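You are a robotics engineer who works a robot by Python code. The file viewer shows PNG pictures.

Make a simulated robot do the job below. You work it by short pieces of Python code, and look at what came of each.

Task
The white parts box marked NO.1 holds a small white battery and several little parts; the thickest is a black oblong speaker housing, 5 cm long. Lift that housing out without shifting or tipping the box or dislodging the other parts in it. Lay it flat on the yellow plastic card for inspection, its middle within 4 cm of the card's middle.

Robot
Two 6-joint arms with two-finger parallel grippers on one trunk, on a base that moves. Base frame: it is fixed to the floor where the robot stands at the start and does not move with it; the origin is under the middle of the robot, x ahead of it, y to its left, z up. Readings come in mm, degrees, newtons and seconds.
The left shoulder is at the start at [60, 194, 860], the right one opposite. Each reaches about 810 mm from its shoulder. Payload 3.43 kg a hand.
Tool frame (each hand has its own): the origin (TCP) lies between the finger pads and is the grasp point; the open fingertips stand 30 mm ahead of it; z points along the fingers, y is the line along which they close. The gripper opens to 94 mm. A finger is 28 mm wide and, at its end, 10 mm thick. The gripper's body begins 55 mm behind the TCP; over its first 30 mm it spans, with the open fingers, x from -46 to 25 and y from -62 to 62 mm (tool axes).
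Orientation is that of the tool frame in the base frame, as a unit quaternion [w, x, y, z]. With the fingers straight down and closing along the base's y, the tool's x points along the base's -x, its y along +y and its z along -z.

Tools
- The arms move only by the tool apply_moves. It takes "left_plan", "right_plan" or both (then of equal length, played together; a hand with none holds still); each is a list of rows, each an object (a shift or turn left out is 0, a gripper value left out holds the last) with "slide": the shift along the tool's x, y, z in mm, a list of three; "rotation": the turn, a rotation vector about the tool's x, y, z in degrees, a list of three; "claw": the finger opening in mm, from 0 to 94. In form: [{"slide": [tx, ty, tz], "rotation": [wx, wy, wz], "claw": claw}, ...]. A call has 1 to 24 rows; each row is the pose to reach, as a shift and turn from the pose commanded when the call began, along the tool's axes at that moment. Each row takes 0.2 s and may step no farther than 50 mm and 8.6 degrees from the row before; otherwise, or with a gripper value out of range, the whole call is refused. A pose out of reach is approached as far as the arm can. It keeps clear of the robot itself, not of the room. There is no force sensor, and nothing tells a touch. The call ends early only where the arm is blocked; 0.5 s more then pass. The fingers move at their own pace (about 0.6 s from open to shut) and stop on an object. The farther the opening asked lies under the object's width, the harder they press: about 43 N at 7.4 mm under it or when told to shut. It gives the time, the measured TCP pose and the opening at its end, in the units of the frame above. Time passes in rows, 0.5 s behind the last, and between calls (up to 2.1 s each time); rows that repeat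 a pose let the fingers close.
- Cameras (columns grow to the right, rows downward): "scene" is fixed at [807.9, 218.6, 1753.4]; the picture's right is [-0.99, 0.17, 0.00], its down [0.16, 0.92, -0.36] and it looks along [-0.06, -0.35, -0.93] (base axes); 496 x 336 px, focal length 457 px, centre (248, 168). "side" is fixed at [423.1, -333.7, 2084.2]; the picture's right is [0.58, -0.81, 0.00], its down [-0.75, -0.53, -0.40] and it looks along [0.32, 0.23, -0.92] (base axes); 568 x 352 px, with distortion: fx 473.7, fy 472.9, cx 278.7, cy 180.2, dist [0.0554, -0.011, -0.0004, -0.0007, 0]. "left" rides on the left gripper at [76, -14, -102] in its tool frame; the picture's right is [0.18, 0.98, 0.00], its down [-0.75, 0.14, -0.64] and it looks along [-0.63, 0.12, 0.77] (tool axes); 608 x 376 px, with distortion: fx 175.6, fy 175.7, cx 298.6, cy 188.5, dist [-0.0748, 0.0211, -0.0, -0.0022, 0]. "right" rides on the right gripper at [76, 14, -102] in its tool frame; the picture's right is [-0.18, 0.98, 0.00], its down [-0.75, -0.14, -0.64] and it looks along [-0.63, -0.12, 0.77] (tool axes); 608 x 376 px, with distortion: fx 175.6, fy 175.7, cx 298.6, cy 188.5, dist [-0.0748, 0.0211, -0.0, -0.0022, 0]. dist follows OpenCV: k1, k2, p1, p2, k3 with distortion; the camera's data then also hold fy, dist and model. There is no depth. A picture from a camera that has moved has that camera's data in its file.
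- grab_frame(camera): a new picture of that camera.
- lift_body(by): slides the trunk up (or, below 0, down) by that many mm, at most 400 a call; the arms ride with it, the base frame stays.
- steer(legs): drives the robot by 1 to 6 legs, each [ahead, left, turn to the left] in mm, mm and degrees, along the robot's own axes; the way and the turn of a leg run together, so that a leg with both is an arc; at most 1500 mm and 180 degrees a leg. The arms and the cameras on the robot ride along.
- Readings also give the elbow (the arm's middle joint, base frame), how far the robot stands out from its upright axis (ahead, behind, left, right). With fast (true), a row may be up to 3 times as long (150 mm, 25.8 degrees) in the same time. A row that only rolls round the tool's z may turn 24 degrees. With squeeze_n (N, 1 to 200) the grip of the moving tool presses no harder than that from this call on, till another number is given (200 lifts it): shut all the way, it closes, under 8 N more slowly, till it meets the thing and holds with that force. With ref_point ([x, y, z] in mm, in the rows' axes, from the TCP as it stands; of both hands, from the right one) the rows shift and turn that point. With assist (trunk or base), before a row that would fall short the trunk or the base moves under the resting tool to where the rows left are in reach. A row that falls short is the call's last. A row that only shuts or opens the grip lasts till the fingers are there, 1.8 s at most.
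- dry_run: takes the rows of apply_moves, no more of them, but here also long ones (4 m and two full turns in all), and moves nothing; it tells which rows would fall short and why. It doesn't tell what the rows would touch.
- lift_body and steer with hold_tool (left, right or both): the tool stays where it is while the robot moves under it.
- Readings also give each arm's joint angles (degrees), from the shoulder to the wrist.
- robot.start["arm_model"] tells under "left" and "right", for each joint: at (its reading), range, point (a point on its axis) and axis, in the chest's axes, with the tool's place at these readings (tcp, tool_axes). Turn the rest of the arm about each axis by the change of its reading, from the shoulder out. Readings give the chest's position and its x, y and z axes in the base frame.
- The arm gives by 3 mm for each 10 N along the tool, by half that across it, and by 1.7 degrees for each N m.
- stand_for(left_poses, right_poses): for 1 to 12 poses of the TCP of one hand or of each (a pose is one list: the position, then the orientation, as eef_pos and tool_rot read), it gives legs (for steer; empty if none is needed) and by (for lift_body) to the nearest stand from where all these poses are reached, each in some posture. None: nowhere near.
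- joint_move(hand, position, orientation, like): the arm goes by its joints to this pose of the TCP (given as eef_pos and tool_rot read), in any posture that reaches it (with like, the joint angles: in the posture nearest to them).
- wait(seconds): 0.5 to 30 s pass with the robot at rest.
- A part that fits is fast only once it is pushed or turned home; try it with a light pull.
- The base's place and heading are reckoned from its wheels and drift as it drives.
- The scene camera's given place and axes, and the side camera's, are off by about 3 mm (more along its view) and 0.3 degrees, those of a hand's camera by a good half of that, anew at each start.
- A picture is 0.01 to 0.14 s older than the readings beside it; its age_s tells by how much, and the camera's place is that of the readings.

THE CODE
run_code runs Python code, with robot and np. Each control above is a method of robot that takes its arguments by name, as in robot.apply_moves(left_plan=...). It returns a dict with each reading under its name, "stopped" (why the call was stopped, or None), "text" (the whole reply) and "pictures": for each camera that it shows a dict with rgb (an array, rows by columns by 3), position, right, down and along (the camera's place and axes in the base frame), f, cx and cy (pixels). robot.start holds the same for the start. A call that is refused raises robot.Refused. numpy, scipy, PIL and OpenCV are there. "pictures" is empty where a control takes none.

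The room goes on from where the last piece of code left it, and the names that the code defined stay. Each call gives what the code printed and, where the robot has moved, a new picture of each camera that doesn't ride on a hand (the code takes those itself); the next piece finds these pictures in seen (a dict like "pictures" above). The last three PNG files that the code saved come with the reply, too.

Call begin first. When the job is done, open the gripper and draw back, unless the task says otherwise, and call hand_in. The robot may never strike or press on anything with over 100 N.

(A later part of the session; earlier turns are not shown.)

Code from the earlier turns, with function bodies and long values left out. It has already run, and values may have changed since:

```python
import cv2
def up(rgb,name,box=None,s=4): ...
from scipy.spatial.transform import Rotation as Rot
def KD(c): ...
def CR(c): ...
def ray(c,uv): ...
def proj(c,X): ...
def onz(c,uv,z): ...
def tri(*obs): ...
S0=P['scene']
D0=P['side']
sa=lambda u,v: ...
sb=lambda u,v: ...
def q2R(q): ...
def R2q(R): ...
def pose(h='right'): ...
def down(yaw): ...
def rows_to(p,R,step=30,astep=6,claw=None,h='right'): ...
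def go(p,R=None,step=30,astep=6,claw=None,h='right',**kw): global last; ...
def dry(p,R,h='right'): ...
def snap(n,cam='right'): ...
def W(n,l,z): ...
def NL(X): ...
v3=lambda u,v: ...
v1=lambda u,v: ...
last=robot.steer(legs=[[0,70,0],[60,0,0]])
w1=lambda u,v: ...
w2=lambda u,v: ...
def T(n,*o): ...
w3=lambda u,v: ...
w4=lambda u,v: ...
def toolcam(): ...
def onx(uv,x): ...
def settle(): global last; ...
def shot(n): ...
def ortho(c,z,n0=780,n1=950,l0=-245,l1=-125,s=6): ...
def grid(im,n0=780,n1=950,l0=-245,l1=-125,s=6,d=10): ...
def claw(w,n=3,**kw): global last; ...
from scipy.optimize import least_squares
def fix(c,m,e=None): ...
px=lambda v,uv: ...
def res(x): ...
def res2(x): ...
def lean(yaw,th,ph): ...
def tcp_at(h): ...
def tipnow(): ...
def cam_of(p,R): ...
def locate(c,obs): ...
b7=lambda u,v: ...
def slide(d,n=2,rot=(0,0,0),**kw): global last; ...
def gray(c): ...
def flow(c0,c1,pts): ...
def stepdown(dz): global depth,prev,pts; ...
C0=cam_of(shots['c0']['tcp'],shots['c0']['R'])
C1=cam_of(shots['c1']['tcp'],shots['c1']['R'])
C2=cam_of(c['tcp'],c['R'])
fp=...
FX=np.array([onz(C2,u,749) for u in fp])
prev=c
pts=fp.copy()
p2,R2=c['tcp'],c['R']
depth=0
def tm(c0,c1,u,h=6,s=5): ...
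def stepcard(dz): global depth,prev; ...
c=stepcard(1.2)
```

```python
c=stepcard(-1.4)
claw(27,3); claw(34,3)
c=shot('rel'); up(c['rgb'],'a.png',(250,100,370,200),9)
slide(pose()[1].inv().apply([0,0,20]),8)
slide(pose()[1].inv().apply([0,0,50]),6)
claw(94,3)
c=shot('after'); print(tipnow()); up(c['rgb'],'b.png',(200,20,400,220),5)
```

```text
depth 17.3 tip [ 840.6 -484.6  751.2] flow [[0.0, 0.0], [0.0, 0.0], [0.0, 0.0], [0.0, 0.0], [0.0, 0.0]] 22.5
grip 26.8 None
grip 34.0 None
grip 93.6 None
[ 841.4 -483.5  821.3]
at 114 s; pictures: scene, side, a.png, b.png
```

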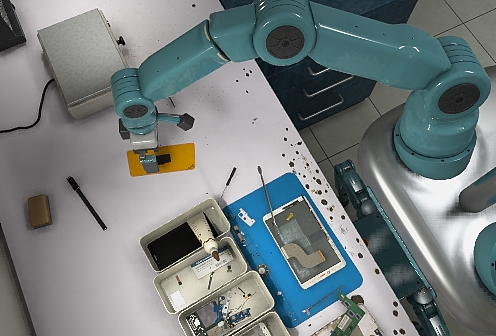

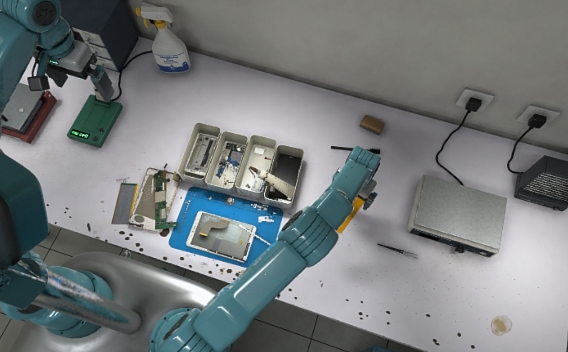

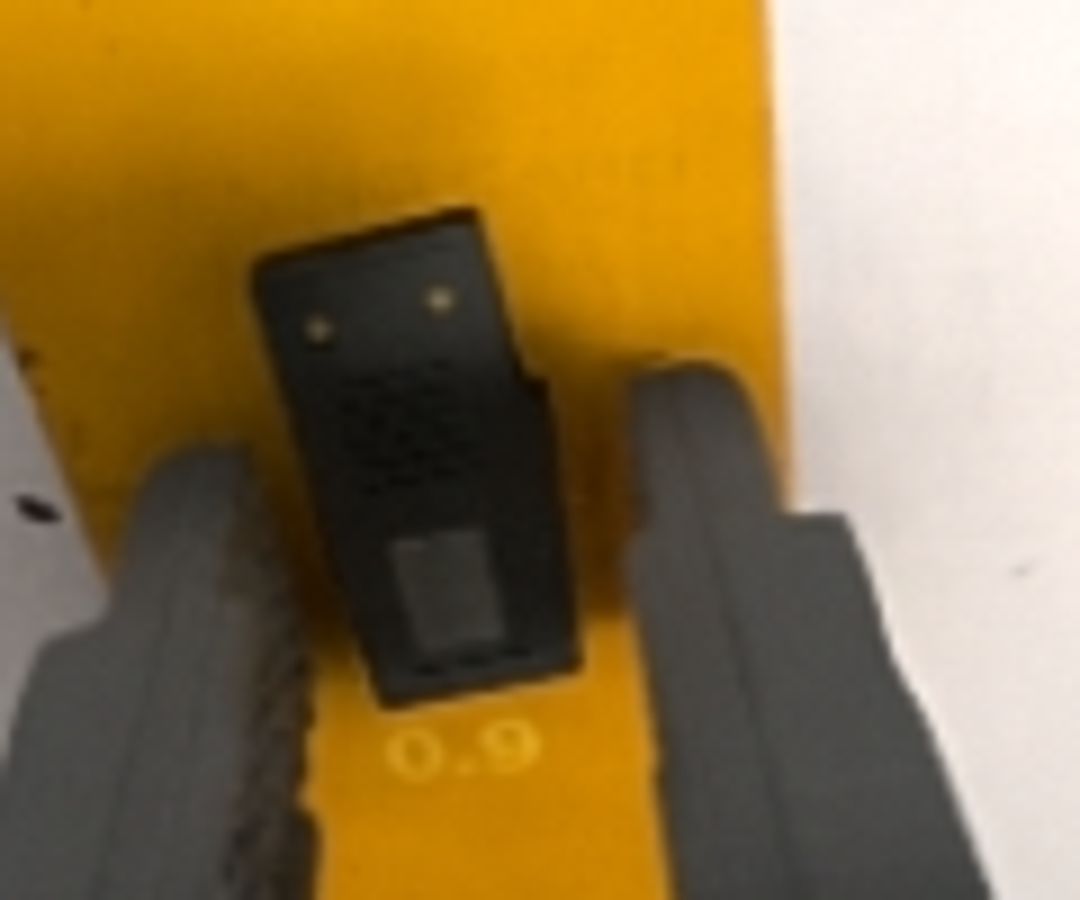

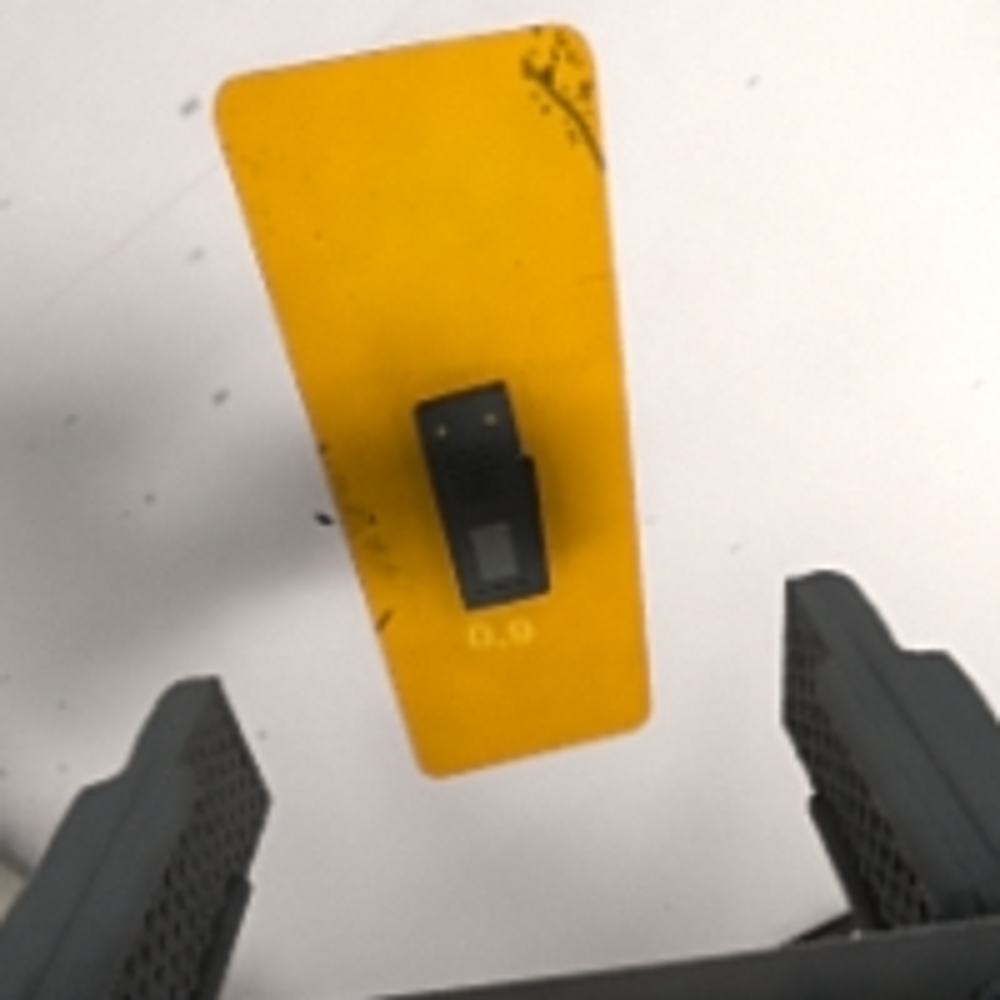

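```python
CA=cam_of(c['tcp'],c['R']); a5=lambda u,v:np.array([200+u/5,20+v/5])
cm=np.mean([onz(CA,a5(*u),749) for u in [(208,80),(593,15),(651,730),(424,782)]],0)
hm=np.mean([onz(CA,a5(*u),752) for u in [(415,404),(504,381),(550,594),(467,610)]],0)
print('card',cm,'housing',hm,'dist',np.linalg.norm((cm-hm)[:2]))
go(pose()[0]+[0,0,130],down(5),step=20)
go(W(700,-560,1080),down(17),step=25)
settle()
s=robot.grab_frame(camera='scene')['pictures']['scene']; d=robot.grab_frame(camera='side')['pictures']['side']
bx=(115,130,290,336)
up(np.hstack([np.asarray(S0['rgb'])[130:336,115:290],np.asarray(s['rgb'])[130:336,115:290]]),'a.png',None,4)
up(np.hstack([np.asarray(D0['rgb'])[110:250,170:380],np.asarray(d['rgb'])[110:250,170:380]]),'b.png',None,3.4)
for n,u in [('box corner',(171,313)),('box corner2',(155,280)),('flex',(179,280)),('cam',(229,268)),('tube',(215,255)),('white',(178,300)),('card',(194,168))]: print(n,tm(S0,s,u,h=6,s=4))
```

```text
card [ 934.5 -217.6  749. ] housing [ 938. -218.  752.] dist 3.4996353743686424
at [ 944.2 -217.   981.3] err [-0.2 -0.5  0. ] ang 0.3 grip 93.6 j [17.6, 47.9, 0.0, 47.9, -19.6, 78.7, -3.4]
at [ 832.1 -328.8 1078.2] err [-1.   2.1 -1.8] ang 0.2 grip 93.6 j [28.3, 21.1, 0.0, 70.5, -17.7, 79.1, -26.9]
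box corner [-0.2  0. ]
box corner2 [0. 0.]
flex [0.  0.2]
cam [0.  0.2]
tube [0. 0.]
white [0. 1.]
card [ 0. -1.]
at 119 s; pictures: scene, side, a.png, b.png
```

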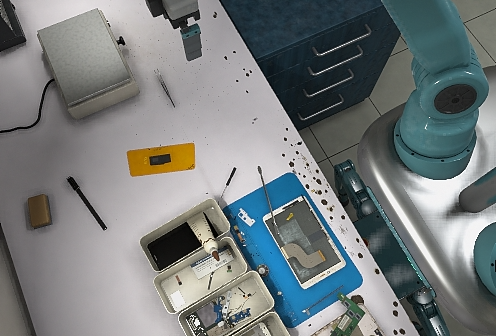

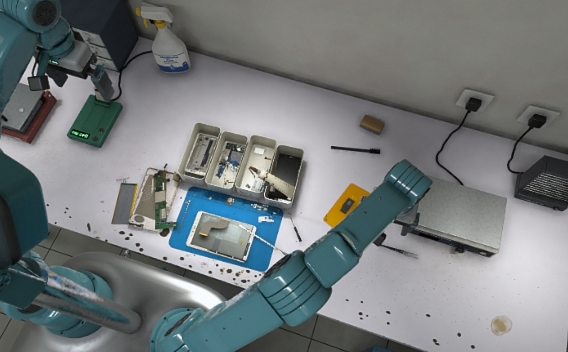

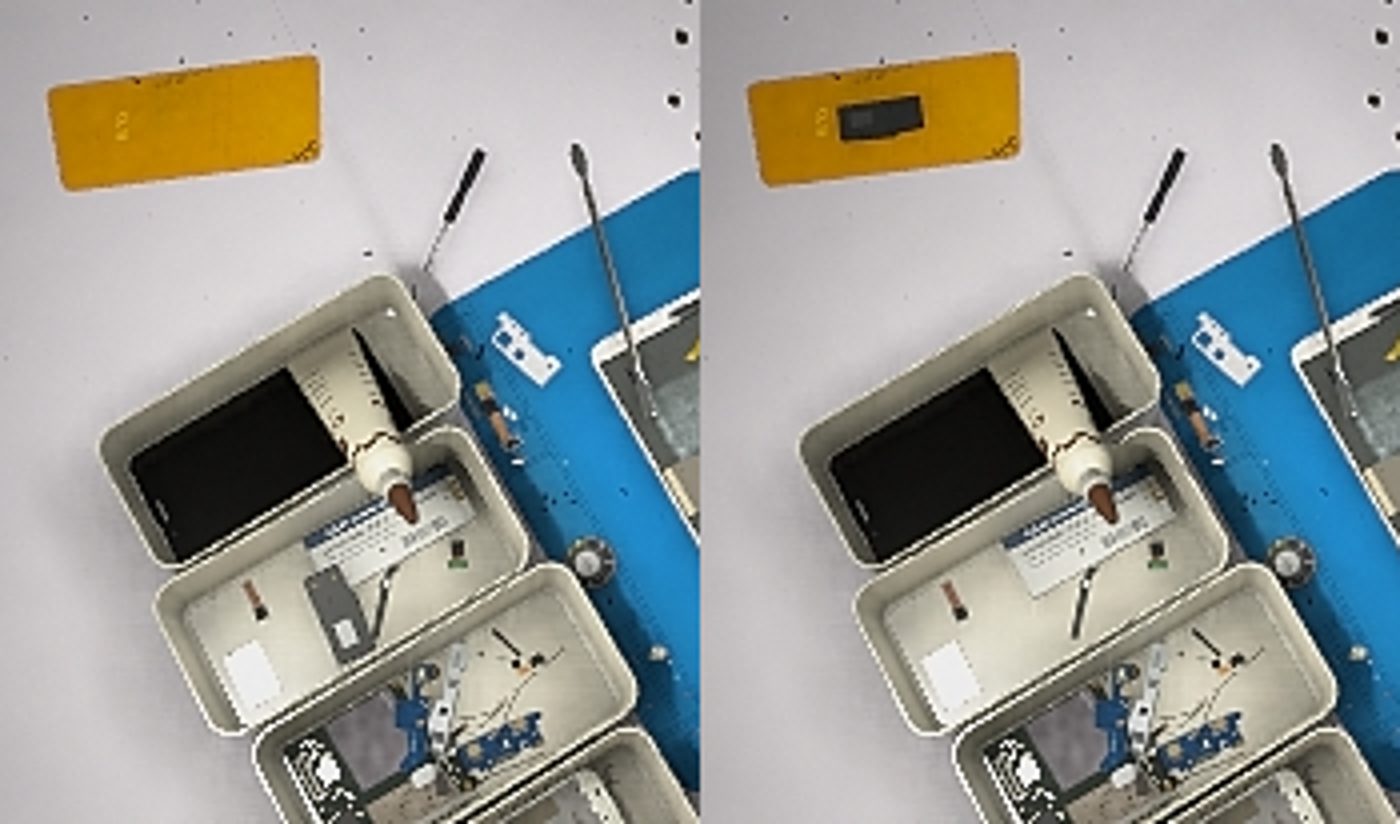

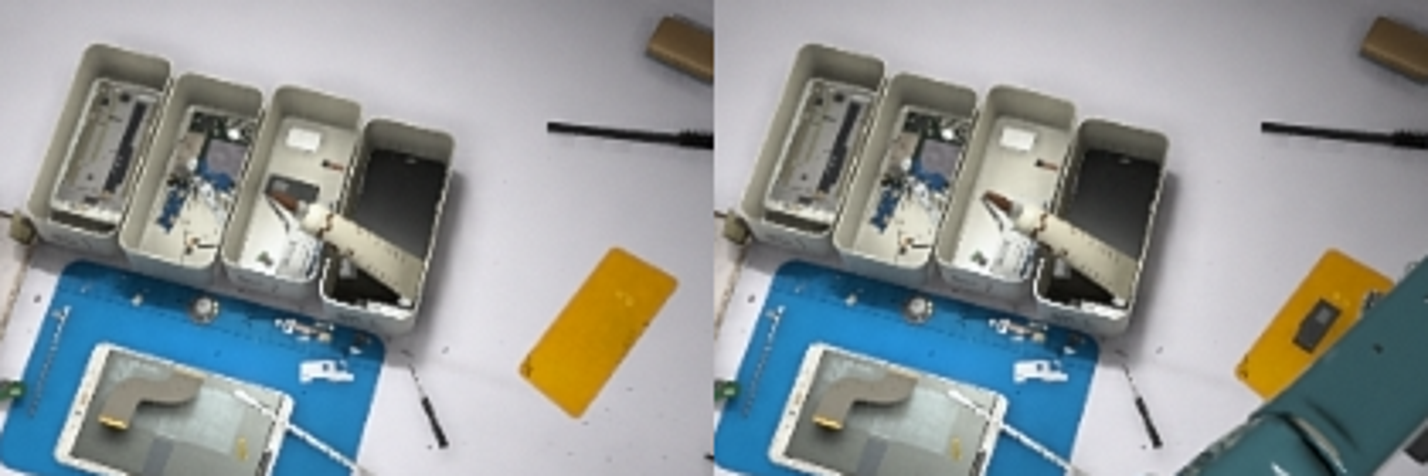

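Request:
hand_in()

```text
Handed in.
```

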